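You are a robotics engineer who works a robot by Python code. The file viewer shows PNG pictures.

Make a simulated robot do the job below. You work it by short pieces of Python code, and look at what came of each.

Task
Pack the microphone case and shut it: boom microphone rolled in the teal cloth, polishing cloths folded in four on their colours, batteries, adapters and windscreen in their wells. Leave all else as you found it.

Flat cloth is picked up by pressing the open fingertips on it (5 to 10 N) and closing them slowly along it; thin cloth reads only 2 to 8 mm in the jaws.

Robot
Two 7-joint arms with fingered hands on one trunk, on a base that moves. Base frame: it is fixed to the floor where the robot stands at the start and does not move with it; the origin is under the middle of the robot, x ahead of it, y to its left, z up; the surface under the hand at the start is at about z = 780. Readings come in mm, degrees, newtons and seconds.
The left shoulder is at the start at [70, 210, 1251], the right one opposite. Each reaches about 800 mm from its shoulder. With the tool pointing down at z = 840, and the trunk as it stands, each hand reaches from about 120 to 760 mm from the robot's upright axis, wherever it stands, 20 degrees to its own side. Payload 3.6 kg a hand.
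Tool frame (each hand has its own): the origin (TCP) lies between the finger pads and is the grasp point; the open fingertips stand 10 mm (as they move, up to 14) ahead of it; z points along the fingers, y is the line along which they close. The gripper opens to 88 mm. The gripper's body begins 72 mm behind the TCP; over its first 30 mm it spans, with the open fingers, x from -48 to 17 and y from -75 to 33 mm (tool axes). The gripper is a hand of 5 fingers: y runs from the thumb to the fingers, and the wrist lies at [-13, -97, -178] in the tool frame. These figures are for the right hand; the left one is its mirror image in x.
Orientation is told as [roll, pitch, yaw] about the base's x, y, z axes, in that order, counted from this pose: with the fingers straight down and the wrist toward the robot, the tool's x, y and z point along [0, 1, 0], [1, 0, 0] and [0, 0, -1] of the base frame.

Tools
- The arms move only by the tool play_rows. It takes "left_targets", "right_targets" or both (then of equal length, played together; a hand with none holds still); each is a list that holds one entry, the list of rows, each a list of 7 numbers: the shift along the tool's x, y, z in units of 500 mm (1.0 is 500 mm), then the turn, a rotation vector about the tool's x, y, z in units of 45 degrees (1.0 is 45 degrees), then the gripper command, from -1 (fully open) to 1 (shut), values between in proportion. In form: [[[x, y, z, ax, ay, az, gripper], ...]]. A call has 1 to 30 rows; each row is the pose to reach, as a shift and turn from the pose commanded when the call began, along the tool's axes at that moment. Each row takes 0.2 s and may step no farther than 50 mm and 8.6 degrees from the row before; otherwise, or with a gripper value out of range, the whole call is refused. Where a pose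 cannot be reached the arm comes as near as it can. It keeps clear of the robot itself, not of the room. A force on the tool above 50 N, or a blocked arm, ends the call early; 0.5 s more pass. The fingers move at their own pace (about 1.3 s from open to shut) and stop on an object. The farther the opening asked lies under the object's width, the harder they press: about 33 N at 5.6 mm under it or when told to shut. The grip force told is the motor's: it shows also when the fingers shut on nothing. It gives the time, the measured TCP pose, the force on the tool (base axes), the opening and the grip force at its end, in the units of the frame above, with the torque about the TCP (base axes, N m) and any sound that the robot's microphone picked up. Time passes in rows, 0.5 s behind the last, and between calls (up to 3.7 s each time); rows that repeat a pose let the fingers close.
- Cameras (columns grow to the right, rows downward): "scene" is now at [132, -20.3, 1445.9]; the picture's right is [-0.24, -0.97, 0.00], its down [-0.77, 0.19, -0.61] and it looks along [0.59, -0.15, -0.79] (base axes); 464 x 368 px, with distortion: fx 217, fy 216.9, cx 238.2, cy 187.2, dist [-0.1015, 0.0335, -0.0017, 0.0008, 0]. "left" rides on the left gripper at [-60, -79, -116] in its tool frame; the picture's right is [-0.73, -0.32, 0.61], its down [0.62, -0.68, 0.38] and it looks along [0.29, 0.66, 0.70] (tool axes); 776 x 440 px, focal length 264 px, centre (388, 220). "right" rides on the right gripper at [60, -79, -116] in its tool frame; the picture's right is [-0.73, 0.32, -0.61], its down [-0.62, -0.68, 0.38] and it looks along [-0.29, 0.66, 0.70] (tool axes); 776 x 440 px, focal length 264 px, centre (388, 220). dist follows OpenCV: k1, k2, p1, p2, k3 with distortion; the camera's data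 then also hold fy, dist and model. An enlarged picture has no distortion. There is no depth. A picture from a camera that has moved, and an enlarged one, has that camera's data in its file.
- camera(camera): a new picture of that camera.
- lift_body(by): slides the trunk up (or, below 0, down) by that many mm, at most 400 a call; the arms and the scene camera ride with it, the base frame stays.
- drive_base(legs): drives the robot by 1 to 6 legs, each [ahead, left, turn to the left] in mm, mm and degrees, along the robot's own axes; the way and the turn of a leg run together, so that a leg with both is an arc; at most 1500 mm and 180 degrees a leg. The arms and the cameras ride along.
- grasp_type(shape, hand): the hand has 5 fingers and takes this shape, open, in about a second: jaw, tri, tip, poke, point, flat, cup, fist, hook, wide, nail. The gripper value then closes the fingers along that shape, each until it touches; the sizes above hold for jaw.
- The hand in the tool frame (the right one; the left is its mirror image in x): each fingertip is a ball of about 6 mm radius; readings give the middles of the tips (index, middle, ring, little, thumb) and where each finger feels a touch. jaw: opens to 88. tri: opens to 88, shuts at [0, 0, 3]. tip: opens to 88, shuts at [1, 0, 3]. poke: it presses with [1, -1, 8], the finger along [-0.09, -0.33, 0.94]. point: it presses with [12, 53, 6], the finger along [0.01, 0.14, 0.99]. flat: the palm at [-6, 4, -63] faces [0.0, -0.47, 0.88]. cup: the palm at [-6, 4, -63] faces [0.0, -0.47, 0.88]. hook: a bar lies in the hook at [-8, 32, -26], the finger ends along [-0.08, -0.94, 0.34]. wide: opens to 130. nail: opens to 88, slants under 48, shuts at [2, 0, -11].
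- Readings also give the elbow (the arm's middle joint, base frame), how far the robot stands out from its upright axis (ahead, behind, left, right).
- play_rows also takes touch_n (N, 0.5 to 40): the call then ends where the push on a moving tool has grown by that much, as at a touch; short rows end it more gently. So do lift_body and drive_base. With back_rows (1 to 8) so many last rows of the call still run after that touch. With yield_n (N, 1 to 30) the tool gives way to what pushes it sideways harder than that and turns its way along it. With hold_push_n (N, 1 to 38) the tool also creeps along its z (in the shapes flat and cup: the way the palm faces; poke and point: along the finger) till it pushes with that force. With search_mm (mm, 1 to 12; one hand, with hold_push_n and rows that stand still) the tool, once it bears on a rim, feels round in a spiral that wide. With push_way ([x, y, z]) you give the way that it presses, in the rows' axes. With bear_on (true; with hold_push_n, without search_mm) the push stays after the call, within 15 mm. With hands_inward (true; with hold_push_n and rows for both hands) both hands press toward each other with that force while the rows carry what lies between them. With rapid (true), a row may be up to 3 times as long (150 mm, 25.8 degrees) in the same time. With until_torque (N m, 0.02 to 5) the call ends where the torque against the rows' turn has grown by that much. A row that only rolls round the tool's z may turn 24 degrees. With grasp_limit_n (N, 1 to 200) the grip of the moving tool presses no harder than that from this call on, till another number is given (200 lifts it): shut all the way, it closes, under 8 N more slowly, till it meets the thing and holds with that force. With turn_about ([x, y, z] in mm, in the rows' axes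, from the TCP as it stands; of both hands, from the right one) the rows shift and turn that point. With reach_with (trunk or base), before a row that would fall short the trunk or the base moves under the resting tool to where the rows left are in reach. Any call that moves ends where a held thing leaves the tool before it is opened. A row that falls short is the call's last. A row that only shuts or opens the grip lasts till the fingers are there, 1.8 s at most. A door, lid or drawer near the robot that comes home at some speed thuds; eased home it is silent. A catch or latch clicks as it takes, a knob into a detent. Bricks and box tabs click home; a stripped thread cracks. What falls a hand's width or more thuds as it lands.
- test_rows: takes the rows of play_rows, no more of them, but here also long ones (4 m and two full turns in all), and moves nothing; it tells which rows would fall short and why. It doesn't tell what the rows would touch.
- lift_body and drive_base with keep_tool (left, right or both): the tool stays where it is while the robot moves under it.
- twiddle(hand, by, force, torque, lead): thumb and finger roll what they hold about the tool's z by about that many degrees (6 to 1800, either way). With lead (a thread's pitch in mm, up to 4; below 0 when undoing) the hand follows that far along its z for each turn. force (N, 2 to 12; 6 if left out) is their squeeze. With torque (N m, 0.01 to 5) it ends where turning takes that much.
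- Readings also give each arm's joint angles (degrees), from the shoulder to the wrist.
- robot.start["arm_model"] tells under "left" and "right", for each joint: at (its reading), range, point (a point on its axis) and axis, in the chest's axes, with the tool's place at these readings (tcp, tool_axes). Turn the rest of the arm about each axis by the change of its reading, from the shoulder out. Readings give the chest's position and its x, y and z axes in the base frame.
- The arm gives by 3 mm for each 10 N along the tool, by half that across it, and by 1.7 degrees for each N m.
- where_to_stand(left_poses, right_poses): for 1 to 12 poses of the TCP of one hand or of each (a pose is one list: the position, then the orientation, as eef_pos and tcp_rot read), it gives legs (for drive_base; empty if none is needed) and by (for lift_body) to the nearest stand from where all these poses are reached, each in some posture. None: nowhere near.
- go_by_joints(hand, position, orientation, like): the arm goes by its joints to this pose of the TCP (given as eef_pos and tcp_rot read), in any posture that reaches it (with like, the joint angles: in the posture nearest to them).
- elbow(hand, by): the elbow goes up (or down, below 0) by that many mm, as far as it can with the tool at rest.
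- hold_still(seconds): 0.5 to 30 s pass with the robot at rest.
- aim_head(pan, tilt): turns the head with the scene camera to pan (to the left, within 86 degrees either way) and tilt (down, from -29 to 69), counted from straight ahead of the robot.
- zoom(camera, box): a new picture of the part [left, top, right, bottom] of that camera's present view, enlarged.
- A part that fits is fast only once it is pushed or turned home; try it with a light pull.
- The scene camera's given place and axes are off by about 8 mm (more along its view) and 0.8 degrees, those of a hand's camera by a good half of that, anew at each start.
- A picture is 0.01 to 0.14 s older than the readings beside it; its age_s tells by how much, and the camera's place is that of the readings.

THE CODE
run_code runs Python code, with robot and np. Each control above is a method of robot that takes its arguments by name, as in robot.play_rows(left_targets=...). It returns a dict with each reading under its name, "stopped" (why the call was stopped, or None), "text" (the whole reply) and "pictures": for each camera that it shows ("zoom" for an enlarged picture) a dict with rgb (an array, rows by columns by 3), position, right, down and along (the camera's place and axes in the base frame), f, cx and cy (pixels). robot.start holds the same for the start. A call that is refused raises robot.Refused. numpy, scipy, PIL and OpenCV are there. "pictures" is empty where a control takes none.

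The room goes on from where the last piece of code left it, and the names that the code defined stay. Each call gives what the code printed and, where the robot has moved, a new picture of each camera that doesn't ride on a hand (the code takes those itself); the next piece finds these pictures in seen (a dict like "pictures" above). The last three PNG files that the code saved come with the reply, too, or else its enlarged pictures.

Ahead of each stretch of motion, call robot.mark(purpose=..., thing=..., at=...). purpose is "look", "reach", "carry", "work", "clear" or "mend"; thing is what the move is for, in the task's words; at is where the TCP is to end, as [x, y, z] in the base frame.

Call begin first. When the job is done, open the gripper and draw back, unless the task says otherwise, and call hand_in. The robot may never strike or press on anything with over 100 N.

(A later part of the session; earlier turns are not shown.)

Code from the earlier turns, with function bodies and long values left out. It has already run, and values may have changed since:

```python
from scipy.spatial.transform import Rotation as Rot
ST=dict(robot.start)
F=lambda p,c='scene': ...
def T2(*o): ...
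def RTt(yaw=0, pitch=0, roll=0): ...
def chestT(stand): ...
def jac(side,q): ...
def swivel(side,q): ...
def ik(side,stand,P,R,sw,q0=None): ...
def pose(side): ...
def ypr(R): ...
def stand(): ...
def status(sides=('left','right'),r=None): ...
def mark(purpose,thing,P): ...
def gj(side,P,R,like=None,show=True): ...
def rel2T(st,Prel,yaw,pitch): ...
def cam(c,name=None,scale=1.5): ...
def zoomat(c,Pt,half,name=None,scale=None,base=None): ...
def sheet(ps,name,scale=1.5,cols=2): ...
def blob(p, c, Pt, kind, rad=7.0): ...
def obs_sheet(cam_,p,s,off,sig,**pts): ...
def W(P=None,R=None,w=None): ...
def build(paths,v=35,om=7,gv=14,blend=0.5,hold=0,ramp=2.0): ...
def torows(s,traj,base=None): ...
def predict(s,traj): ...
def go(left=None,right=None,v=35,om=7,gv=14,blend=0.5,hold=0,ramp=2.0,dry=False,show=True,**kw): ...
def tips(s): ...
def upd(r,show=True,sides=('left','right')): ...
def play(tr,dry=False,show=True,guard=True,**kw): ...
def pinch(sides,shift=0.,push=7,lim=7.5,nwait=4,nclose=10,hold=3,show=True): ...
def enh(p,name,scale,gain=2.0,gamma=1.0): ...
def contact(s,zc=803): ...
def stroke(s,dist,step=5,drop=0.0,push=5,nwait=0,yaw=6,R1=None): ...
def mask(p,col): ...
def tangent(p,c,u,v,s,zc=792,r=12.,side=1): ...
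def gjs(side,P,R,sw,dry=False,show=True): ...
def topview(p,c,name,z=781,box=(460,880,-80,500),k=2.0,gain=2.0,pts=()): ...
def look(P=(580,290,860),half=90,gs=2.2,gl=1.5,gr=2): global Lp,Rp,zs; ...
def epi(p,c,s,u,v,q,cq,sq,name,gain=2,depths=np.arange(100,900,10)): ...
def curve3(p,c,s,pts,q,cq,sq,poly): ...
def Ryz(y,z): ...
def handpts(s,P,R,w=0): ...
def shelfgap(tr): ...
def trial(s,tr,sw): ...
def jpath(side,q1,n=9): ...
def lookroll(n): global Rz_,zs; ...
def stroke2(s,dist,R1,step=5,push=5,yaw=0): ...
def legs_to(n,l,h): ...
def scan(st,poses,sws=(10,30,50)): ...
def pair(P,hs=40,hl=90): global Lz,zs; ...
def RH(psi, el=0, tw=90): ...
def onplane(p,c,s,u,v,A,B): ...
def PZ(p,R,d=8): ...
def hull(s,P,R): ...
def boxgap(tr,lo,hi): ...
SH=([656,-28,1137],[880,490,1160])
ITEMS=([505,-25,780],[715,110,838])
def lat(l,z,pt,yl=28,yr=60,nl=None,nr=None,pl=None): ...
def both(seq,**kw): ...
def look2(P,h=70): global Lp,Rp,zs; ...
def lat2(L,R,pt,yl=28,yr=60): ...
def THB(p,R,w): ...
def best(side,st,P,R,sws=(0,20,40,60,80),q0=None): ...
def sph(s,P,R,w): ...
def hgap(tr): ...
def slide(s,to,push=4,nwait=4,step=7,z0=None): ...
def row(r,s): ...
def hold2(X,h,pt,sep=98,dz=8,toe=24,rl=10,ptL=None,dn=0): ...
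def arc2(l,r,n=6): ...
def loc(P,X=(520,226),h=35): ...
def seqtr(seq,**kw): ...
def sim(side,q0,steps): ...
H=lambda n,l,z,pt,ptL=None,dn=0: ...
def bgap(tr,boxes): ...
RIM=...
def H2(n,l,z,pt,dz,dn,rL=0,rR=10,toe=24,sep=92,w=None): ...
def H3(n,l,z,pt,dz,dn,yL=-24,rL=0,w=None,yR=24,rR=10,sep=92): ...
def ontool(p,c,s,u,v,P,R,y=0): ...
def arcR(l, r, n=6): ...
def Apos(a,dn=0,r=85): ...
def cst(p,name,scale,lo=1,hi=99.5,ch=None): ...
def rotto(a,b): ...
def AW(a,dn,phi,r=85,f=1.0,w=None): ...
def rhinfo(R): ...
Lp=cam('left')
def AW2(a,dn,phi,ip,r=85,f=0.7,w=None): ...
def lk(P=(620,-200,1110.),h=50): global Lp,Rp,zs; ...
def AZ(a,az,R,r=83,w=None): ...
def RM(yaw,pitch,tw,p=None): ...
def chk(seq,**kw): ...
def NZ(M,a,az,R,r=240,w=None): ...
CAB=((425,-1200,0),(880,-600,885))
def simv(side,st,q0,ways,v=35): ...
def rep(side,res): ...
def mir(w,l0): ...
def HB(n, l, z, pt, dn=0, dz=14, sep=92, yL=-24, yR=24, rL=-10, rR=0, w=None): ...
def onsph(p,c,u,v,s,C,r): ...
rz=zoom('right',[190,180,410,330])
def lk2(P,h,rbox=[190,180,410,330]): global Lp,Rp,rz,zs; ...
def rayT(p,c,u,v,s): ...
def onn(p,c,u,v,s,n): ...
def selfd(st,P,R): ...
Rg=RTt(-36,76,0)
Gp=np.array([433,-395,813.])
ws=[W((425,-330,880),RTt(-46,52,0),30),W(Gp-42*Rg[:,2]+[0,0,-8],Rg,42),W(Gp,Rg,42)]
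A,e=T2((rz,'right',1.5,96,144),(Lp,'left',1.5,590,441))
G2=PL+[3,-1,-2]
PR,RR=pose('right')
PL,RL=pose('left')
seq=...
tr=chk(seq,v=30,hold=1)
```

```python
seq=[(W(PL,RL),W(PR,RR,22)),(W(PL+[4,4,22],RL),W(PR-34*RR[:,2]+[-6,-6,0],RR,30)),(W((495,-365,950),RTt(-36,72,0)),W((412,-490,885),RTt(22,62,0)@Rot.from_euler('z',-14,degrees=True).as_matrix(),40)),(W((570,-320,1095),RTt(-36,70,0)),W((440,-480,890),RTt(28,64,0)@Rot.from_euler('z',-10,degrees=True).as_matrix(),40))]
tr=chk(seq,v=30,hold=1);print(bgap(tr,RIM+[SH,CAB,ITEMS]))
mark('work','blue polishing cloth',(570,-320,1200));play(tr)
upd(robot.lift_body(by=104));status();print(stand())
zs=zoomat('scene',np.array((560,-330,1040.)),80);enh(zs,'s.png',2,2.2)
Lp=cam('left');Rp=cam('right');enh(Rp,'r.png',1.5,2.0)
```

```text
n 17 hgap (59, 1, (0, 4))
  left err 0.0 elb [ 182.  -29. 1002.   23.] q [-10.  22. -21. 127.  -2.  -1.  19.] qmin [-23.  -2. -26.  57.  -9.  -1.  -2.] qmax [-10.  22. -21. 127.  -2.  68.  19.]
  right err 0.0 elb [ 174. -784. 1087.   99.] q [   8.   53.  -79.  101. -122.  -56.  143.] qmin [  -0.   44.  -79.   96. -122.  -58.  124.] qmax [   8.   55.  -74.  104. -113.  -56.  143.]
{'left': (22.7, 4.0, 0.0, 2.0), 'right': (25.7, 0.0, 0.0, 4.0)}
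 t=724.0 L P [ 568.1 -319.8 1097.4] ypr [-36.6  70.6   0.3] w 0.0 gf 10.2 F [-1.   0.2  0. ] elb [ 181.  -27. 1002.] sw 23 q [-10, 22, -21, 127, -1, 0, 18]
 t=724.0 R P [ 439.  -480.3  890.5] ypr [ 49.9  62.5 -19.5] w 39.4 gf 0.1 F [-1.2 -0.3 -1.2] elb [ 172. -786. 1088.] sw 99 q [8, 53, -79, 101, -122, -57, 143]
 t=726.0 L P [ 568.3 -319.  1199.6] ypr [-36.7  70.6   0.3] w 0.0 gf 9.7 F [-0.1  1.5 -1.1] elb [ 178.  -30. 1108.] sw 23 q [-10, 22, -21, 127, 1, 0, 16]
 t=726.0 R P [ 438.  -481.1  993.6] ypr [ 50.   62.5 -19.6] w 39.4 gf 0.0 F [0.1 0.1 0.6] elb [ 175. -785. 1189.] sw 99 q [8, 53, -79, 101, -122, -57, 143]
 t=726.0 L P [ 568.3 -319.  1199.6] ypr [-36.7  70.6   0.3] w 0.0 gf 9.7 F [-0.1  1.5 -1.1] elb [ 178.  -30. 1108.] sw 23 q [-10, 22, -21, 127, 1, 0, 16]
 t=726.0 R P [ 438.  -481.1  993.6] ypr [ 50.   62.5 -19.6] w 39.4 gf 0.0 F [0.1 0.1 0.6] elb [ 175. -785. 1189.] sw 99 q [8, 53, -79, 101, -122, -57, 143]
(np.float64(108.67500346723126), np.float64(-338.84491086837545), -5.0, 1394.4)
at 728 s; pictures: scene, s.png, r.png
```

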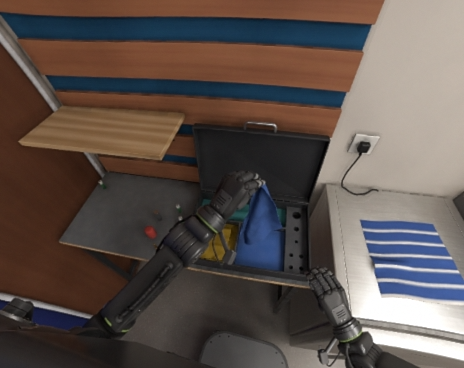

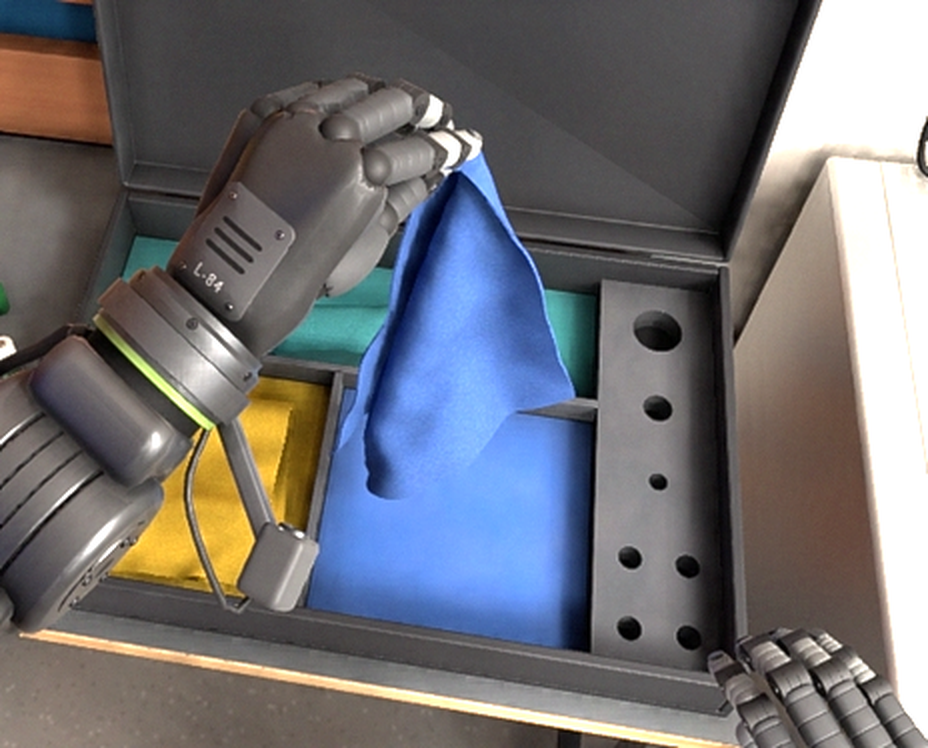

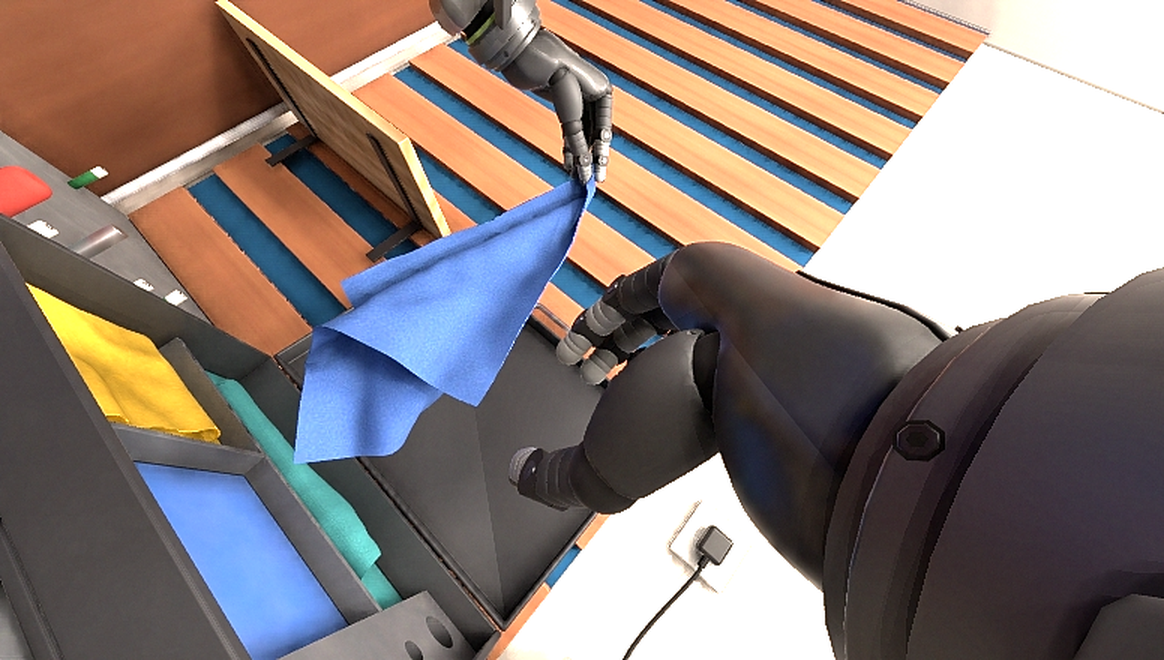

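```python
D,e=T2((zs,'scene',2,576,399),(Rp,'right',1.5,476,406));PL,RL=pose('left');Ap=PL+4*RL[:,2];print(D,e,np.linalg.norm(D-Ap))
print('top',curve3(Rp,'right',1.5,[(490,388),(505,362),(520,332),(545,290)],zs,'scene',2,[(576,399),(565,365),(553,335),(541,280),(520,240),(500,205),(483,160)]).round())
print('side',curve3(Rp,'right',1.5,[(460,400),(440,391),(400,362),(360,342),(325,328)],zs,'scene',2,[(576,399),(545,405),(515,413),(490,440),(470,465),(440,487),(400,499),(372,492)]).round())
```

```text
[ 588.7 -398.1  970.7] [1.0, 1.0] 240.81960095917535
top [[ 626. -380.  990.    0.]
 [ 648. -363. 1019.    0.]
 [ 637. -355. 1049.    0.]
 [ 609. -353. 1088.    1.]]
side [[ 587. -385.  965.    0.]
 [ 583. -370.  960.    0.]
 [ 552. -347.  955.    0.]
 [ 535. -326.  946.    0.]
 [ 532. -302.  936.    0.]]
at 728 s; pictures: none, as the robot has not moved
```

```python
Pp=np.array([588,-381,979.])
for R in [RH(65,-15,-75),RH(55,-25,-65),RH(70,-35,-75)]:
  G=Pp-4*R[:,2]
  for sw in (None,55,30):
    print(rhinfo(R),sw);sim('right',ST['right_joint angles'],([sw] if sw else [])+[[W(G-60*R[:,2],R,36),W(G,R,36)]])
```

```text
[ 65. -15. -75.] None
  err 290.6 elb [ 224. -676. 1119.] lmax -676.0 sw 48.0 [ 12.  27. -56.  83.  62.  22.  36.] q5 -122.0 63.0
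[ 65. -15. -75.] 55
  elbow dz -37 [  70. -723. 1153.] [ -23.   38.  -33.  101. -164.  -40.  172.]
  err 634.5 elb [ 155. -553. 1087.] lmax -553.0 sw -1.0 [ -6.   1. -14.  83. 115. -23. -49.] q5 -162.0 164.0
[ 65. -15. -75.] 30
  elbow dz -37 [  70. -721. 1152.] [ -23.   38.  -33.  101. -164.  -40.  172.]
  err 450.8 elb [ 154. -549. 1087.] lmax -549.0 sw -2.0 [ -6.   0. -13.  83. -67.  24. 132.] q5 -162.0 -66.0
[ 55. -25. -65.] None
  err 0.0 elb [ 228. -682. 1123.] lmax -682.0 sw 49.0 [ 13.  28. -62.  89. -84. -29. 172.] q5 -122.0 -82.0
[ 55. -25. -65.] 55
  elbow dz -37 [  70. -723. 1153.] [ -23.   38.  -33.  101. -164.  -40.  172.]
  err 0.0 elb [ 195. -655. 1106.] lmax -655.0 sw 35.0 [  5.  23. -48.  89. -93. -19. 171.] q5 -162.0 -89.0
[ 55. -25. -65.] 30
  elbow dz -37 [  70. -721. 1152.] [ -23.   38.  -33.  101. -164.  -40.  172.]
  err 0.0 elb [ 194. -655. 1106.] lmax -655.0 sw 34.0 [  5.  22. -48.  89. -94. -19. 171.] q5 -162.0 -90.0
[ 70. -35. -75.] None
  err 0.0 elb [ 274. -721. 1162.] lmax -721.0 sw 66.0 [ 27.  36. -73.  95. -44. -22. 146.] q5 -121.0 -41.0
[ 70. -35. -75.] 55
  elbow dz -37 [  70. -723. 1153.] [ -23.   38.  -33.  101. -164.  -40.  172.]
  err 0.0 elb [ 156. -491. 1093.] lmax -491.0 sw -18.0 [  -7.  -12.   -1.   95. -129.   40.  168.] q5 -162.0 -119.0
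[ 70. -35. -75.] 30
  elbow dz -37 [  70. -721. 1152.] [ -23.   38.  -33.  101. -164.  -40.  172.]
  err 0.0 elb [ 156. -491. 1093.] lmax -491.0 sw -18.0 [  -7.  -12.   -1.   95. -129.   40.  167.] q5 -162.0 -119.0
at 728 s; pictures: none, as the robot has not moved
```

```python
Pp=np.array([589,-379,981.])
for R in [RH(72,-28,-74),RH(76,-24,-72)]:
    G=Pp-4*R[:,2];print(rhinfo(R));sim('right',ST['right_joint angles'],[[W(G+[-22,-58,12],R,40),W(G,R,40)]])
R=RH(72,-28,-74);G=Pp-4*R[:,2];Rd=R
tr=build({'right':[W(G+[-22,-58,12],R,40),W(G+[-9,-30,5],R,40)]},v=30,hold=1);chk(tr);print(bgap(tr,RIM+[SH,CAB]))
mark('reach','blue polishing cloth',G);play(tr)
zs=zoomat('scene',np.array((585,-385,990.)),35);enh(zs,'s.png',2,2.2)
Rp=cam('right');enh(Rp,'r.png',1.5,2.0)
```

```text
[ 72. -28. -74.]
  err 15.0 elb [ 236. -696. 1132.] lmax -696.0 sw 52.0 [ 15.  30. -56.  90. -74.  -7. 167.] q5 -122.0 -74.0
[ 76. -24. -72.]
  err 344.8 elb [ 211. -660. 1110.] lmax -660.0 sw 38.0 [  7.  23. -39.  84. -47.  12. 129.] q5 -122.0 -45.0
n 15 hgap (155, 13, (15, 15))
  right err 35.8 elb [ 169. -638. 1099.   26.] q [ -2.  18. -25.  93. -98.  17. 172.] qmin [ -12.   18.  -79.   93. -122.  -56.  144.] qmax [ 20.  53. -25. 103. -85.  17. 172.]
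{'right': (100.7, 4.0, 7.0, 13.0)}
  extra {'right hand out of reach, approached as far as the arm can': 'row 10 (row 10: joint 7 at its end (1 is at the shoulder); short by 13.0 mm and 7.0 degrees)'}
 t=731.5 R P [ 533.4 -450.9  996.7] ypr [-6.4 30.5 49.3] w 39.4 gf 0.0 F [-0.4  0.5 -0.2] elb [ 201. -763. 1175.] sw 73 q [12, 47, -64, 103, -92, -24, 172]
at 732 s; pictures: scene, s.png, r.png
```

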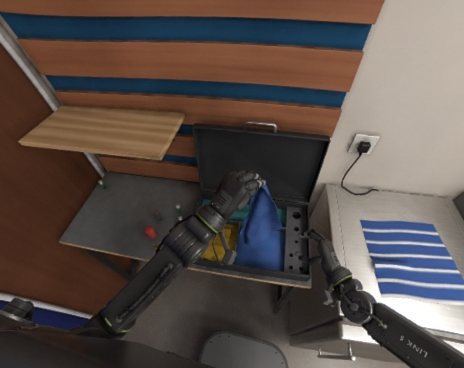

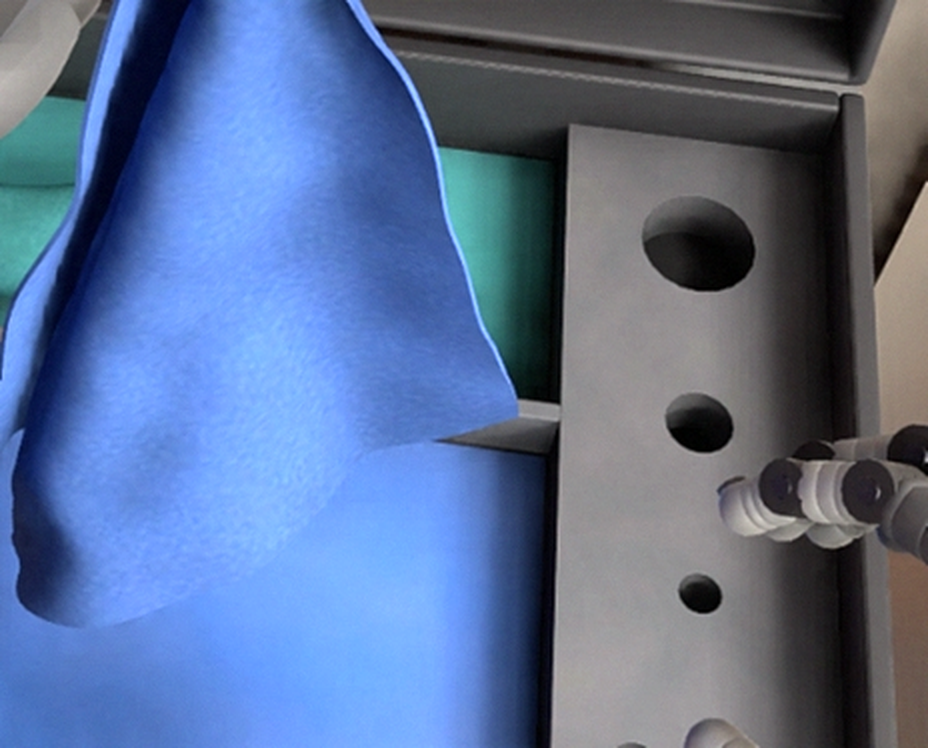

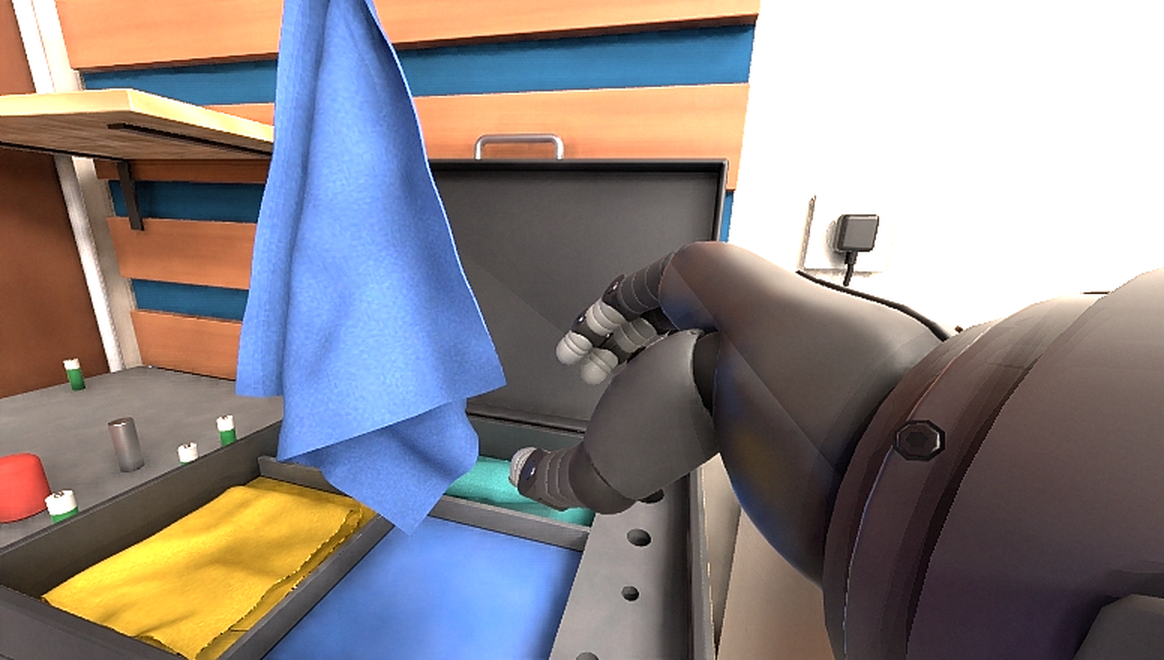

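```python
PR,RR=pose('right');print(rhinfo(RR))
D,e=T2((zs,'scene',2,518,413),(Rp,'right',1.5,506,385));print(D,e)
for R in [RH(72,-28,-72),RH(72,-34,-72),RH(66,-34,-66),RH(60,-34,-60)]:
  G=Pp-4*R[:,2]
  for sw in (None,90,105):
    print(rhinfo(R),sw);sim('right',ST['right_joint angles'],([sw] if sw else [])+[[W(G+[-14,-40,8],R,40),W(G,R,40)]])
```

```text
[ 60. -34. -52.]
[ 583.2 -400.8  978. ] [0.8, 0.8]
[ 72. -28. -72.] None
  err 6.5 elb [ 209. -667. 1113.] lmax -667.0 sw 39.0 [  7.  24. -43.  89. -83.   3. 165.] q5 -93.0 -80.0
[ 72. -28. -72.] 90
  elbow dz 26 [ 243. -779. 1202.] [ 27.  50. -84. 103. -84. -34. 172.]
  err 7.2 elb [ 195. -648. 1104.] lmax -648.0 sw 31.0 [  4.  20. -35.  89. -91.   8. 168.] q5 -91.0 -86.0
[ 72. -28. -72.] 105
  elbow dz 38 [ 262. -781. 1214.] [ 34.  50. -93. 103. -81. -39. 172.]
  err 7.6 elb [ 202. -658. 1108.] lmax -658.0 sw 35.0 [  6.  23. -39.  89. -88.   5. 168.] q5 -90.0 -84.0
[ 72. -34. -72.] None
  err 0.0 elb [ 273. -720. 1162.] lmax -720.0 sw 66.0 [ 27.  35. -72.  93. -54. -17. 153.] q5 -90.0 -54.0
[ 72. -34. -72.] 90
  elbow dz 26 [ 243. -779. 1202.] [ 27.  50. -84. 103. -84. -34. 172.]
  err 0.0 elb [ 298. -728. 1182.] lmax -728.0 sw 76.0 [ 35.  37. -84.  93. -59. -23. 165.] q5 -82.0 -59.0
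[ 72. -34. -72.] 105
  elbow dz 38 [ 262. -781. 1214.] [ 34.  50. -93. 103. -81. -39. 172.]
  err 0.0 elb [ 301. -728. 1184.] lmax -728.0 sw 77.0 [ 36.  37. -85.  93. -59. -23. 166.] q5 -80.0 -59.0
[ 66. -34. -66.] None
  err 0.0 elb [ 254. -709. 1146.] lmax -709.0 sw 59.0 [ 21.  33. -66.  93. -61. -19. 151.] q5 -89.0 -61.0
[ 66. -34. -66.] 90
  elbow dz 26 [ 243. -779. 1202.] [ 27.  50. -84. 103. -84. -34. 172.]
  err 0.0 elb [ 291. -723. 1174.] lmax -723.0 sw 73.0 [ 32.  36. -83.  93. -63. -28. 164.] q5 -82.0 -63.0
[ 66. -34. -66.] 105
  elbow dz 38 [ 262. -781. 1214.] [ 34.  50. -93. 103. -81. -39. 172.]
  err 0.0 elb [ 305. -725. 1185.] lmax -725.0 sw 78.0 [ 37.  36. -89.  93. -63. -31. 167.] q5 -79.0 -63.0
[ 60. -34. -60.] None
  err 0.0 elb [ 242. -699. 1136.] lmax -699.0 sw 54.0 [ 17.  31. -63.  93. -68. -22. 151.] q5 -89.0 -68.0
[ 60. -34. -60.] 90
  elbow dz 26 [ 243. -779. 1202.] [ 27.  50. -84. 103. -84. -34. 172.]
  err 0.0 elb [ 284. -717. 1165.] lmax -717.0 sw 70.0 [ 30.  35. -82.  93. -66. -33. 161.] q5 -82.0 -66.0
[ 60. -34. -60.] 105
  elbow dz 38 [ 262. -781. 1214.] [ 34.  50. -93. 103. -81. -39. 172.]
  err 0.0 elb [ 303. -720. 1179.] lmax -720.0 sw 77.0 [ 36.  35. -90.  93. -65. -37. 165.] q5 -78.0 -65.0
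at 732 s; pictures: none, as the robot has not moved
```

```python
R=RH(66,-34,-66);Pp=np.array([587,-380,984.]);G=Pp-4*R[:,2]
tr=build({'right':[W(G+[-14,-40,6],R,42),W(G,R,42)]},v=20,hold=1);chk(tr)
mark('reach','blue polishing cloth',G);play(tr)
zs=zoomat('scene',np.array((585,-385,990.)),35);enh(zs,'s.png',2,2.2)
Rp=cam('right');enh(Rp,'r.png',1.5,2.0)
```

```text
n 8 hgap (118, 6, (15, 15))
  right err 0.0 elb [ 257. -714. 1150.   60.] q [ 22.  34. -68.  94. -59. -20. 151.] qmin [ 13.  34. -68.  94. -90. -22. 151.] qmax [ 22.  46. -62. 102. -59. -17. 171.]
 t=734.1 R P [ 585.3 -384.3  986.3] ypr [-10.2  20.   53.6] w 41.0 gf 0.0 F [-0.5 -0.2 -0.1] elb [ 245. -705. 1146.] sw 57 q [19, 33, -63, 94, -59, -18, 148]
at 734 s; pictures: scene, s.png, r.png
```

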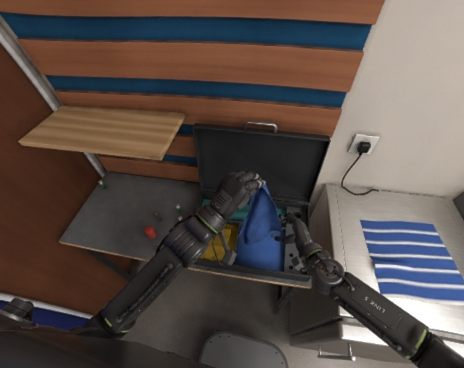

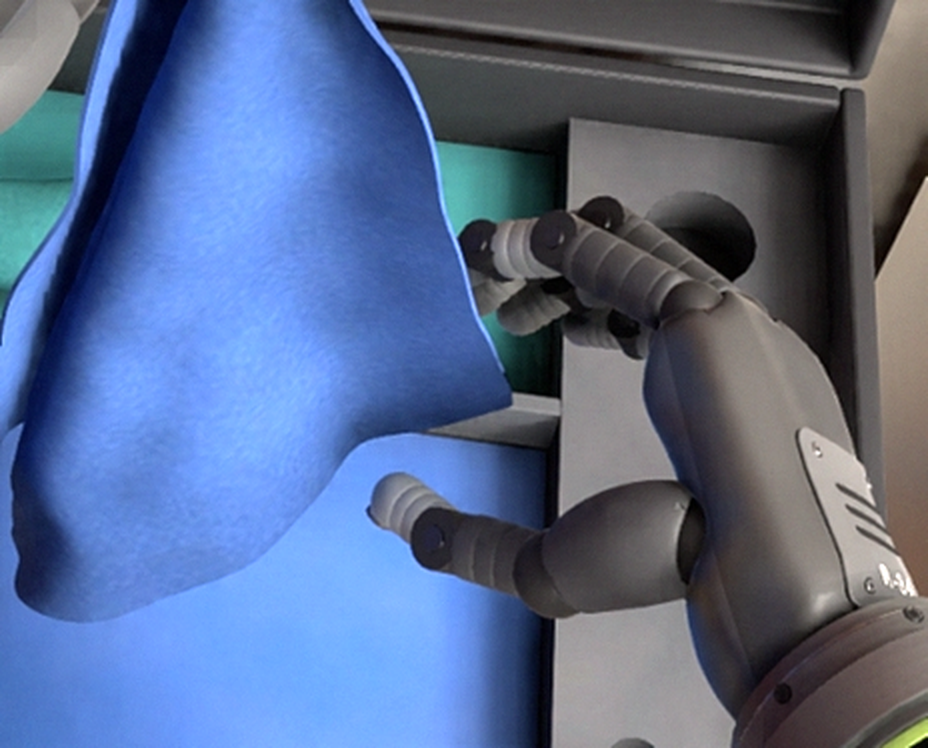

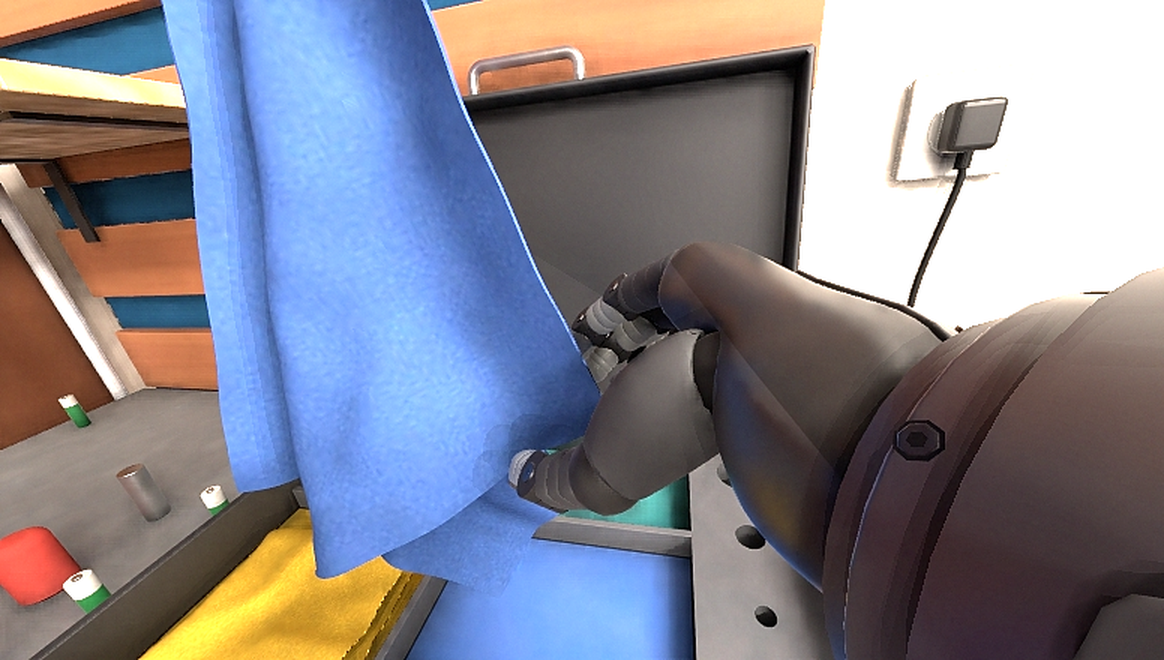

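```python
mark('reach','blue polishing cloth',G);go(right=[W(G,R,0)],hold=2)
PR,RR=pose('right');PL,RL=pose('left');print(np.linalg.norm(PR+4*RR[:,2]-PL-4*RL[:,2]))
def T2H(n,l,z,pt,sep=214,yL=-26,yR=22,rR=0,rL=0,w=None,dn=0,dz=0):
    a=PZ((n+dn/2,l+sep/2,z+dz/2),RTt(yL,pt,rL),4);b=PZ((n-dn/2,l-sep/2,z-dz/2),RTt(yR,pt,rR),4);return (a[0],a[1],w),(b[0],b[1],w)
seq=arc2(*T2H(590,-330,1225,55),n=6)
tr=chk(seq,v=30,hold=2);print(bgap(tr,RIM+[SH,CAB]))
print([round(np.linalg.norm(a[0]+4*a[1][:,2]-b[0]-4*b[1][:,2])) for a,b in zip(tr['left'],tr['right'])])
zs=zoomat('scene',np.array((585,-385,990.)),35);enh(zs,'s.png',2,2.2)
Rp=cam('right');enh(Rp,'r.png',1.5,2.0)
```

```text
extra {'left_mean force': [-0.23, 0.1, -0.63], 'right_mean force': [0.17, -0.3, 0.36]}
 t=736.8 R P [ 587.2 -382.   985.4] ypr [-10.1  19.4  53.4] w 0.0 gf 9.9 F [ 0.3 -0.1  0.4] elb [ 249. -711. 1144.] sw 57 q [20, 33, -64, 94, -57, -18, 146]
226.03281189005892
n 14 hgap (121, 0, (15, 15))
  left err 0.0 elb [ 188.   30. 1135.   38.] q [-12.  33.  -7. 140.   9. -28.  22.] qmin [-12.  23. -21. 128.   2. -28.  16.] qmax [-11.  33.  -7. 140.   9.  -1.  22.]
  right err 0.0 elb [ 291. -794. 1254.   74.] q [ 45.  53. -74. 135. -34. -50.  88.] qmin [ 20.  34. -74.  95. -56. -50.  88.] qmax [ 45.  55. -65. 135. -34. -19. 145.]
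{'left': (179.4, 11.0, 6.0, 3.0), 'right': (129.9, 0.0, 7.0, 14.0)}
[225, 223, 222, 220, 219, 218, 217, 216, 215, 214, 214, 214, 214, 214]
at 737 s; pictures: scene, s.png, r.png
```

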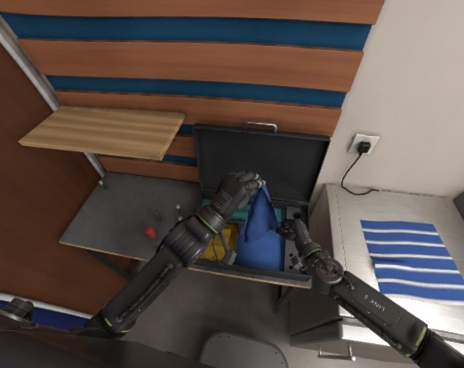

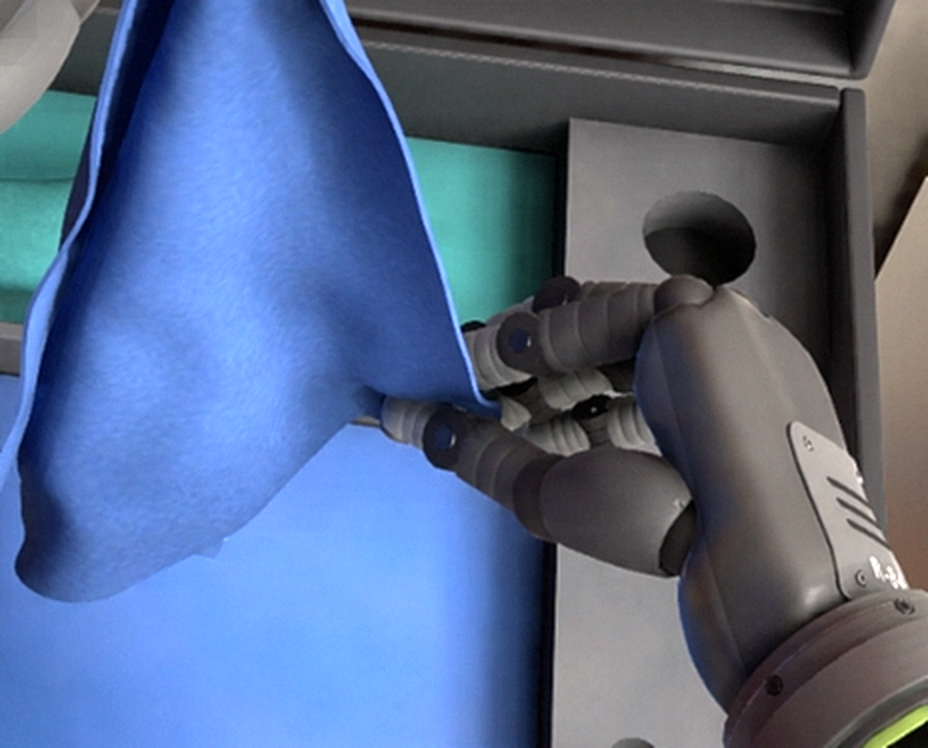

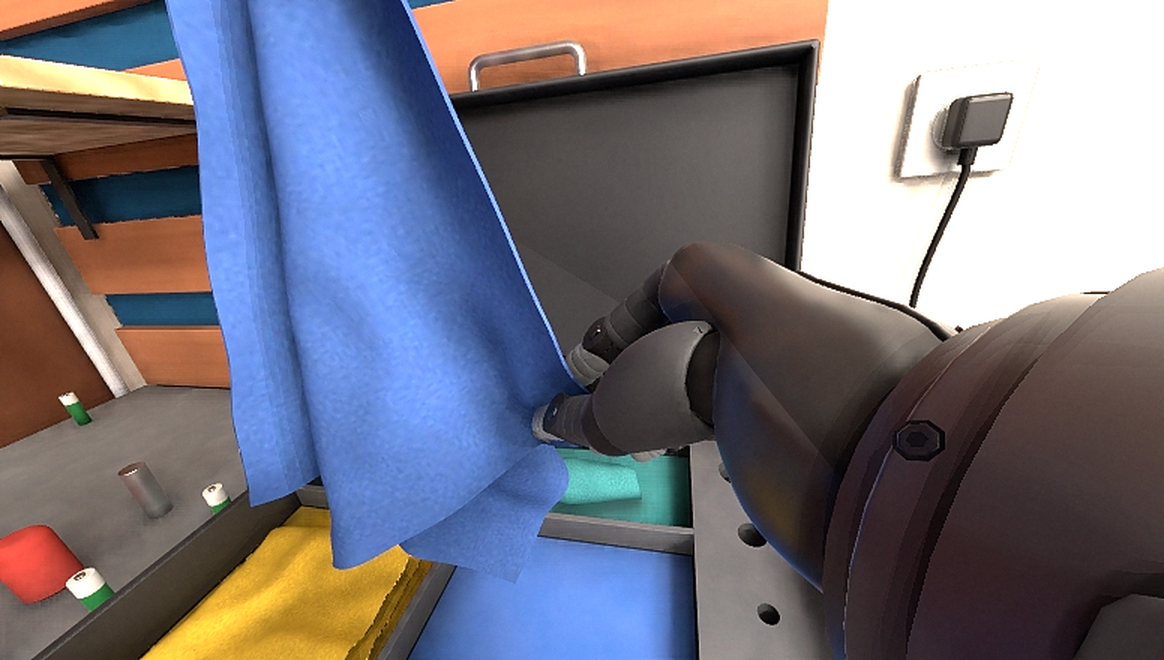

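```python
seq=arc2(*T2H(600,-330,1215,56,sep=218,yR=14),n=6)
tr=chk(seq,v=32,hold=2)
mark('work','blue polishing cloth',seq[-1][1][0]);play(tr);status()
zs=zoomat('scene',np.array((590,-330,1100.)),100);enh(zs,'s.png',2,2.0)
Lp=cam('left');enh(Lp,'l.png',1.5,2.0);Rp=cam('right');enh(Rp,'r.png',1.5,2.0)
```

```text
n 13 hgap (120, 0, (15, 15))
  left err 0.0 elb [ 189.   28. 1134.   38.] q [-11.  33.  -7. 137.   9. -24.  22.] qmin [-12.  23. -21. 128.   2. -24.  16.] qmax [-11.  33.  -7. 137.   9.  -1.  22.]
  right err 0.0 elb [ 297. -773. 1228.   69.] q [ 41.  47. -73. 132. -38. -59.  85.] qmin [ 20.  34. -73.  95. -56. -59.  85.] qmax [ 41.  51. -65. 132. -38. -20. 145.]
  extra {'left_mean force': [-0.38, -1.32, -0.22], 'right_mean force': [0.57, 1.06, 0.11]}
 t=740.4 L P [ 596.9 -219.4 1215.6] ypr [-25.4  55.9  -0.4] w 0.0 gf 10.1 F [-1.  -1.   0.2] elb [ 185.   29. 1134.] sw 38 q [-11, 33, -8, 137, 6, -24, 25]
 t=740.4 R P [ 595.7 -440.3 1216.7] ypr [13.7 56.3  0.2] w 0.0 gf 9.9 F [1.2 0.6 0. ] elb [ 291. -771. 1224.] sw 68 q [40, 47, -72, 132, -39, -59, 85]
 t=740.4 L P [ 596.9 -219.4 1215.6] ypr [-25.4  55.9  -0.4] w 0.0 gf 10.1 F [-1.  -1.   0.2] elb [ 185.   29. 1134.] sw 38 q [-11, 33, -8, 137, 6, -24, 25]
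 t=740.4 R P [ 595.7 -440.3 1216.7] ypr [13.7 56.3  0.2] w 0.0 gf 9.9 F [1.2 0.6 0. ] elb [ 291. -771. 1224.] sw 68 q [40, 47, -72, 132, -39, -59, 85]
at 741 s; pictures: scene, s.png, l.png, r.png
```

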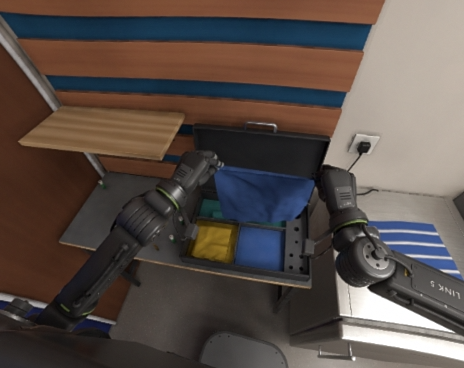

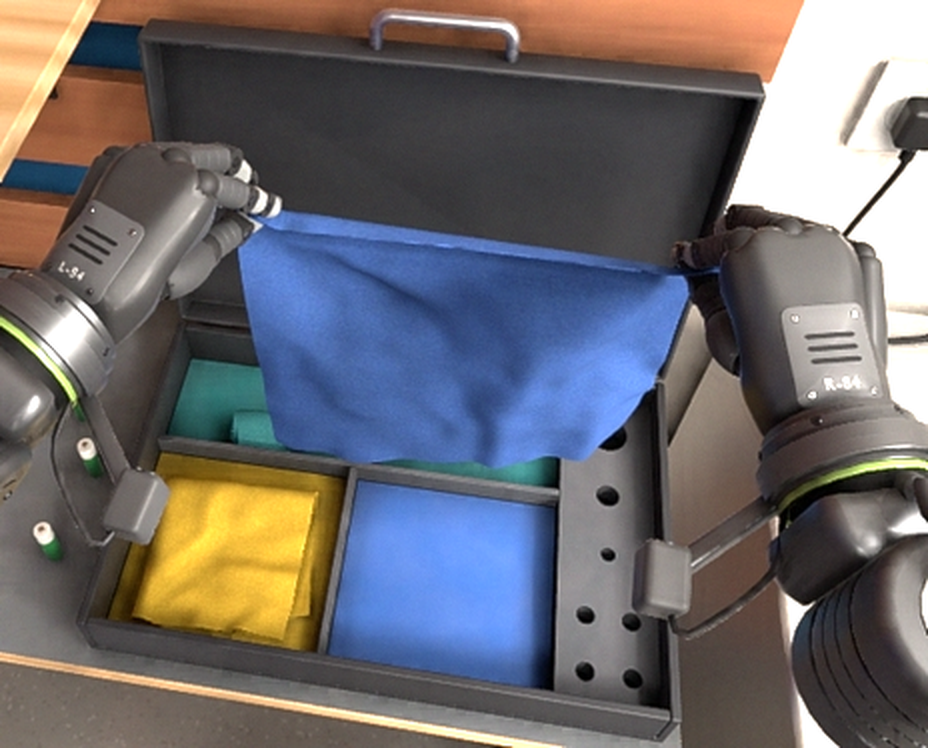

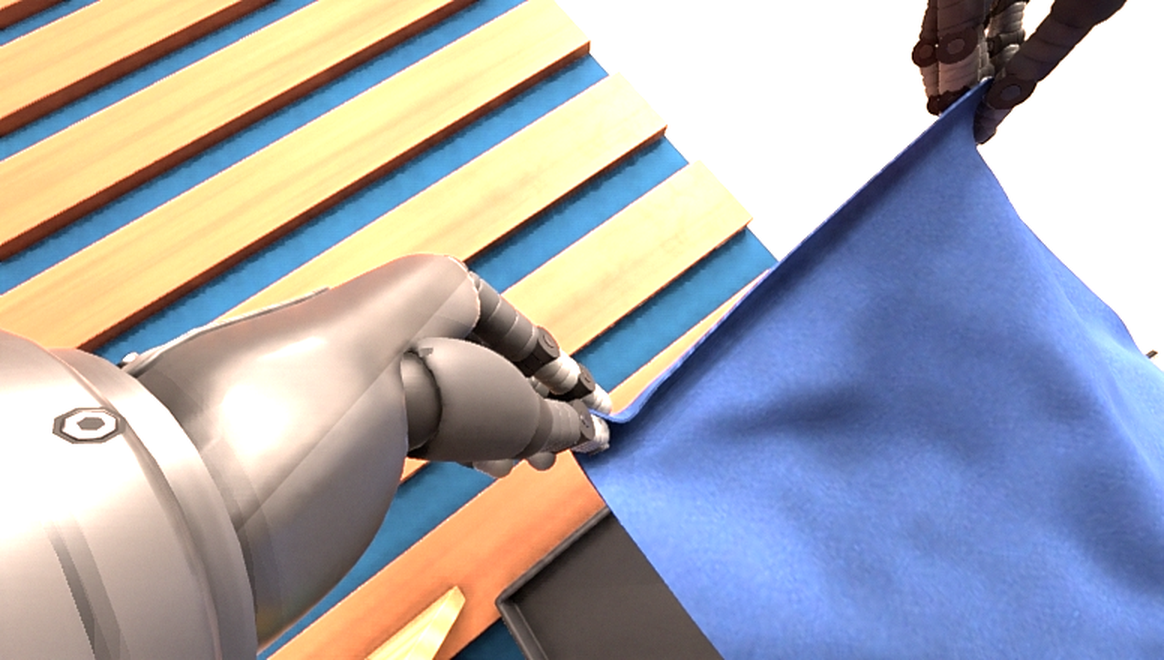

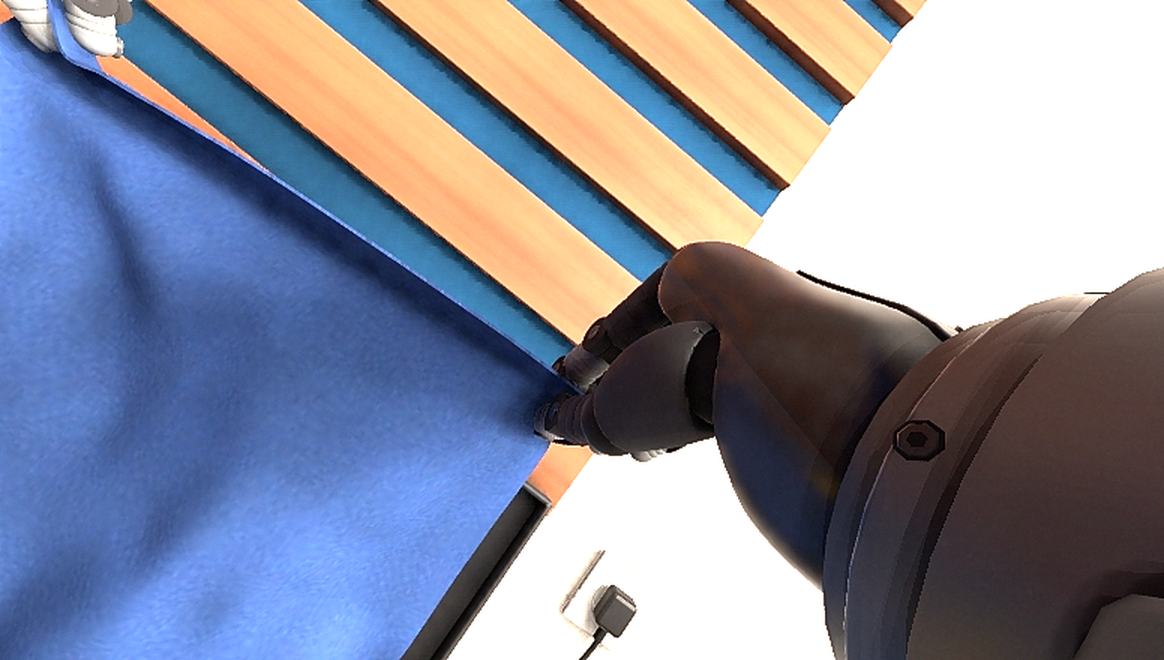

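```python
fk_=[(625,1250,52),(665,1262,48),(740,1270,44),(807,1264,42),(770,1275,44),(710,1240,50),(665,1195,56),(650,1178,58)]
S2=lambda n,z,pt,l=74,**k: T2H(n,l,z,pt,**{**dict(sep=215,yL=-24,yR=16),**k})
fs=[S2(*k) for k in fk_]
Lw=[f[0] for f in fs]+[W((600,170,1185),RTt(-20,62,0)),W((600,-20,1170),RTt(10,72,0)),W((646,-31,1163),RTt(10,72,0)),W((600,-40,1330),RTt(0,60,0))]
Rw=[f[1] for f in fs]+[W((600,-70,1185),RTt(20,62,0)),W((720,-100,1175),RTt(65,72,0)),W((752,-35,1165),RTt(65,72,0)),W((630,-130,1330),RTt(50,60,0))]
for st in [(130,-40,0,1398),(130,-90,8,1398),(130,-140,14,1398)]:
    print(st);rep('left',simv('left',st,ST['left_joint angles'],Lw));rep('right',simv('right',st,ST['right_joint angles'],Rw))
```

```text
(130, -40, 0, 1398)
   l err 0.0 marg 7.0 [ 200.  420. 1217.   61.] [ -9.  54.   1. 134.  24. -21.  32.]
   l err 0.0 marg 12.0 [ 250.  429. 1238.   62.] [  8.  58. -11. 127.  30. -26.  32.]
   l err 0.0 marg 18.0 [ 322.  415. 1256.   62.] [ 33.  55. -29. 111.  42. -29.  23.]
   l err 0.0 marg 35.0 [ 375.  388. 1268.   60.] [ 47.  48. -40.  94.  52. -27.  11.]
   l err 0.0 marg 40.0 [ 346.  405. 1262.   61.] [ 40.  53. -34. 104.  46. -28.  19.]
   l err 0.0 marg 28.0 [ 279.  412. 1224.   60.] [ 16.  54. -20. 116.  29. -20.  28.]
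   l err 0.0 marg 25.0 [ 216.  392. 1185.   56.] [ -3.  47. -10. 119.  19.  -8.  27.]
   l err 0.0 marg 25.0 [ 195.  383. 1175.   55.] [ -9.  45.  -8. 119.  17.  -3.  25.]
   l err 0.0 marg 16.0 [ 138.  341. 1149.   45.] [-21.  34.  -1. 128.  11.  -3.  20.]
   l err 10.8 marg 5.0 [ 157.  115. 1098.  -18.] [-13.  -7. -36. 109.  62.  40. -87.]
   l err 0.0 marg 13.0 [ 201.  102. 1098.  -14.] [ -4. -10. -33.  99.  63.  40. -85.]
   l err 0.0 marg 0.0 [ 206.   34. 1122.  -20.] [  -3.  -23.  -39.  134.  128.   46. -169.]
   r err 0.0 marg 6.0 [ 406. -384. 1213.   59.] [ 46.  31. -73. 131. -27. -75.  72.]
   r err 0.0 marg 7.0 [ 426. -379. 1234.   61.] [ 52.  30. -69. 125. -16. -72.  69.]
   r err 0.0 marg 10.0 [ 451. -364. 1262.   63.] [ 59.  27. -66. 110.  -4. -63.  66.]
   r err 0.0 marg 20.0 [ 469. -341. 1279.   64.] [ 64.  22. -66.  93.   1. -52.  64.]
   r err 0.0 marg 23.0 [ 459. -355. 1271.   63.] [ 61.  25. -66. 103.  -2. -58.  65.]
   r err 0.0 marg 20.0 [ 424. -372. 1227.   61.] [ 50.  28. -68. 115. -20. -61.  72.]
   r err 0.0 marg 20.0 [ 384. -380. 1189.   57.] [ 39.  30. -72. 118. -41. -61.  81.]
   r err 0.0 marg 21.0 [ 370. -382. 1178.   56.] [ 36.  31. -73. 117. -49. -60.  85.]
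   r err 0.0 marg 17.0 [ 333. -432. 1189.   61.] [ 31.  42. -75. 127. -58. -57.  92.]
   r err 292.1 marg 0.0 [ 432. -438. 1472.  147.] [-66. 141.  14. 113. -84. -81. 169.]
   r err 176.9 marg 0.0 [ 450. -410. 1480.  148.] [-66. 147.  17. 111. -79. -81. 172.]
   r err 0.0 marg 0.0 [ 379. -456. 1541.  135.] [-45. 136.  19. 127. -70. -53. 172.]
(130, -90, 8, 1398)
   l err 0.0 marg 8.0 [ 181.  399. 1251.   69.] [  8.  62. -17. 124.  32. -12.  30.]
   l err 0.0 marg 21.0 [ 228.  403. 1273.   70.] [ 28.  62. -33. 117.  40. -17.  27.]
   l err 0.0 marg 28.0 [ 300.  387. 1294.   70.] [ 52.  55. -51. 101.  57. -19.  14.]
   l err 0.0 marg 46.0 [ 356.  357. 1312.   72.] [ 65.  46. -62.  81.  76. -17.  -5.]
   l err 0.0 marg 51.0 [ 325.  378. 1306.   72.] [ 60.  52. -58.  93.  63. -17.   9.]
   l err 0.0 marg 38.0 [ 262.  388. 1260.   69.] [ 36.  56. -41. 106.  43. -11.  21.]
   l err 0.0 marg 34.0 [ 207.  374. 1217.   65.] [ 14.  54. -28. 110.  33.  -0.  20.]
   l err 0.0 marg 34.0 [ 190.  368. 1206.   65.] [  8.  52. -25. 110.  32.   4.  19.]
   l err 0.0 marg 24.0 [ 133.  331. 1169.   54.] [ -9.  43. -10. 120.  28.   2.  12.]
   l err 0.0 marg 4.0 [ 117.   24. 1113.  -30.] [-18. -16. -27. 110.  40.  23. -67.]
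   l err 0.0 marg 5.0 [ 164.   18. 1110.  -27.] [ -9. -18. -25. 100.  40.  24. -66.]
   l err 0.1 marg 1.0 [ 214.   21. 1113.  -14.] [   1.  -18.  -37.  135.  141.   49. -171.]
   r err 0.0 marg 1.0 [ 431. -376. 1183.   51.] [ 39.  27. -66. 131. -33. -80.  65.]
   r err 0.0 marg 2.0 [ 451. -371. 1202.   52.] [ 44.  26. -61. 126. -21. -78.  63.]
   r err 0.0 marg 4.0 [ 476. -362. 1230.   54.] [ 51.  25. -57. 112.  -9. -69.  60.]
   r err 0.0 marg 13.0 [ 492. -346. 1250.   55.] [ 56.  22. -56.  96.  -4. -59.  59.]
   r err 0.0 marg 16.0 [ 484. -356. 1240.   55.] [ 54.  24. -56. 106.  -7. -65.  60.]
   r err 0.0 marg 14.0 [ 448. -372. 1200.   53.] [ 43.  26. -60. 116. -24. -67.  67.]
   r err 0.0 marg 14.0 [ 407. -383. 1166.   50.] [ 33.  28. -65. 118. -44. -65.  76.]
   r err 0.0 marg 16.0 [ 393. -386. 1157.   48.] [ 29.  28. -67. 118. -51. -65.  80.]
   r err 0.0 marg 16.0 [ 364. -439. 1166.   52.] [ 24.  38. -69. 128. -60. -63.  86.]
   r err 222.8 marg 0.0 [ 512. -406. 1386.  137.] [  92.   34. -147.   93.  -82.  -74.  169.]
   r err 997.4 marg 0.0 [ 267. -588. 1456.   87.] [ 31. 102. -21.  75. -19. -77. 172.]
   r err 0.0 marg 0.0 [ 383. -554. 1376.   93.] [ 80.  73. -93. 134. -46. -24. 125.]
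(130, -140, 14, 1398)
   l err 0.0 marg 8.0 [ 168.  371. 1297.   79.] [ 33.  68. -44. 114.  41.  -1.  28.]
   l err 0.0 marg 31.0 [ 213.  374. 1331.   84.] [ 59.  66. -68. 107.  47.  -3.  29.]
   l err 0.0 marg 38.0 [ 291.  353. 1393.   99.] [  90.   53. -102.   89.   57.    4.   33.]
   l err 0.0 marg 24.0 [ 360.  301. 1429.  117.] [ 100.   36. -123.   68.   56.   15.   49.]
   l err 0.0 marg 27.0 [ 320.  335. 1415.  106.] [  97.   47. -112.   81.   59.    9.   37.]
   l err 0.0 marg 39.0 [ 255.  361. 1328.   87.] [ 66.  58. -79.  95.  63.   5.  14.]
   l err 0.0 marg 44.0 [ 213.  362. 1290.   86.] [ 47.  61. -68. 100.  64.  16.   4.]
   l err 0.0 marg 44.0 [ 203.  361. 1284.   88.] [ 43.  62. -68. 100.  64.  21.   2.]
   l err 0.0 marg 32.0 [ 160.  363. 1276.   88.] [ 28.  66. -58. 112.  80.  26. -20.]
   l err 0.0 marg 20.0 [ 213.  181. 1114.   31.] [ 15.  20. -63. 111.  96.  61. -90.]
   l err 0.0 marg 21.0 [ 247.  159. 1118.   32.] [ 20.  15. -62. 100.  96.  59. -86.]
   l err 0.0 marg 8.0 [ 298.  172. 1146.   33.] [  30.   14.  -52.  136.  148.   70. -135.]
   r err 0.0 marg 1.0 [ 431. -362. 1153.   40.] [ 32.  19. -59. 128. -39. -80.  58.]
   r err 0.0 marg 1.0 [ 453. -356. 1170.   41.] [ 37.  19. -54. 124. -28. -79.  55.]
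   r err 0.0 marg 2.0 [ 482. -349. 1199.   43.] [ 44.  19. -48. 111. -15. -72.  53.]
   r err 0.0 marg 10.0 [ 500. -338. 1221.   44.] [ 50.  17. -46.  96. -10. -62.  52.]
   r err 0.0 marg 13.0 [ 491. -345. 1210.   44.] [ 47.  18. -47. 105. -13. -68.  53.]
   r err 0.0 marg 13.0 [ 452. -363. 1170.   42.] [ 36.  20. -52. 115. -29. -68.  60.]
   r err 0.0 marg 13.0 [ 409. -378. 1141.   39.] [ 26.  21. -57. 116. -49. -65.  70.]
   r err 0.0 marg 16.0 [ 395. -382. 1133.   38.] [ 23.  21. -60. 115. -56. -64.  74.]
   r err 0.0 marg 17.0 [ 370. -437. 1138.   40.] [ 16.  31. -62. 126. -63. -63.  79.]
   r err 256.1 marg 3.0 [ 399. -590. 1342.   96.] [  50.   76.  -70.  101. -120.  -33.  169.]
   r err 278.8 marg 0.0 [ 502. -501. 1413.  135.] [ 101.   51. -147.   79.  -75.  -69.  172.]
   r err 0.0 marg 0.0 [ 453. -544. 1474.  115.] [ 126.   61. -146.  138.  -48.  -48.  138.]
at 741 s; pictures: none, as the robot has not moved
```

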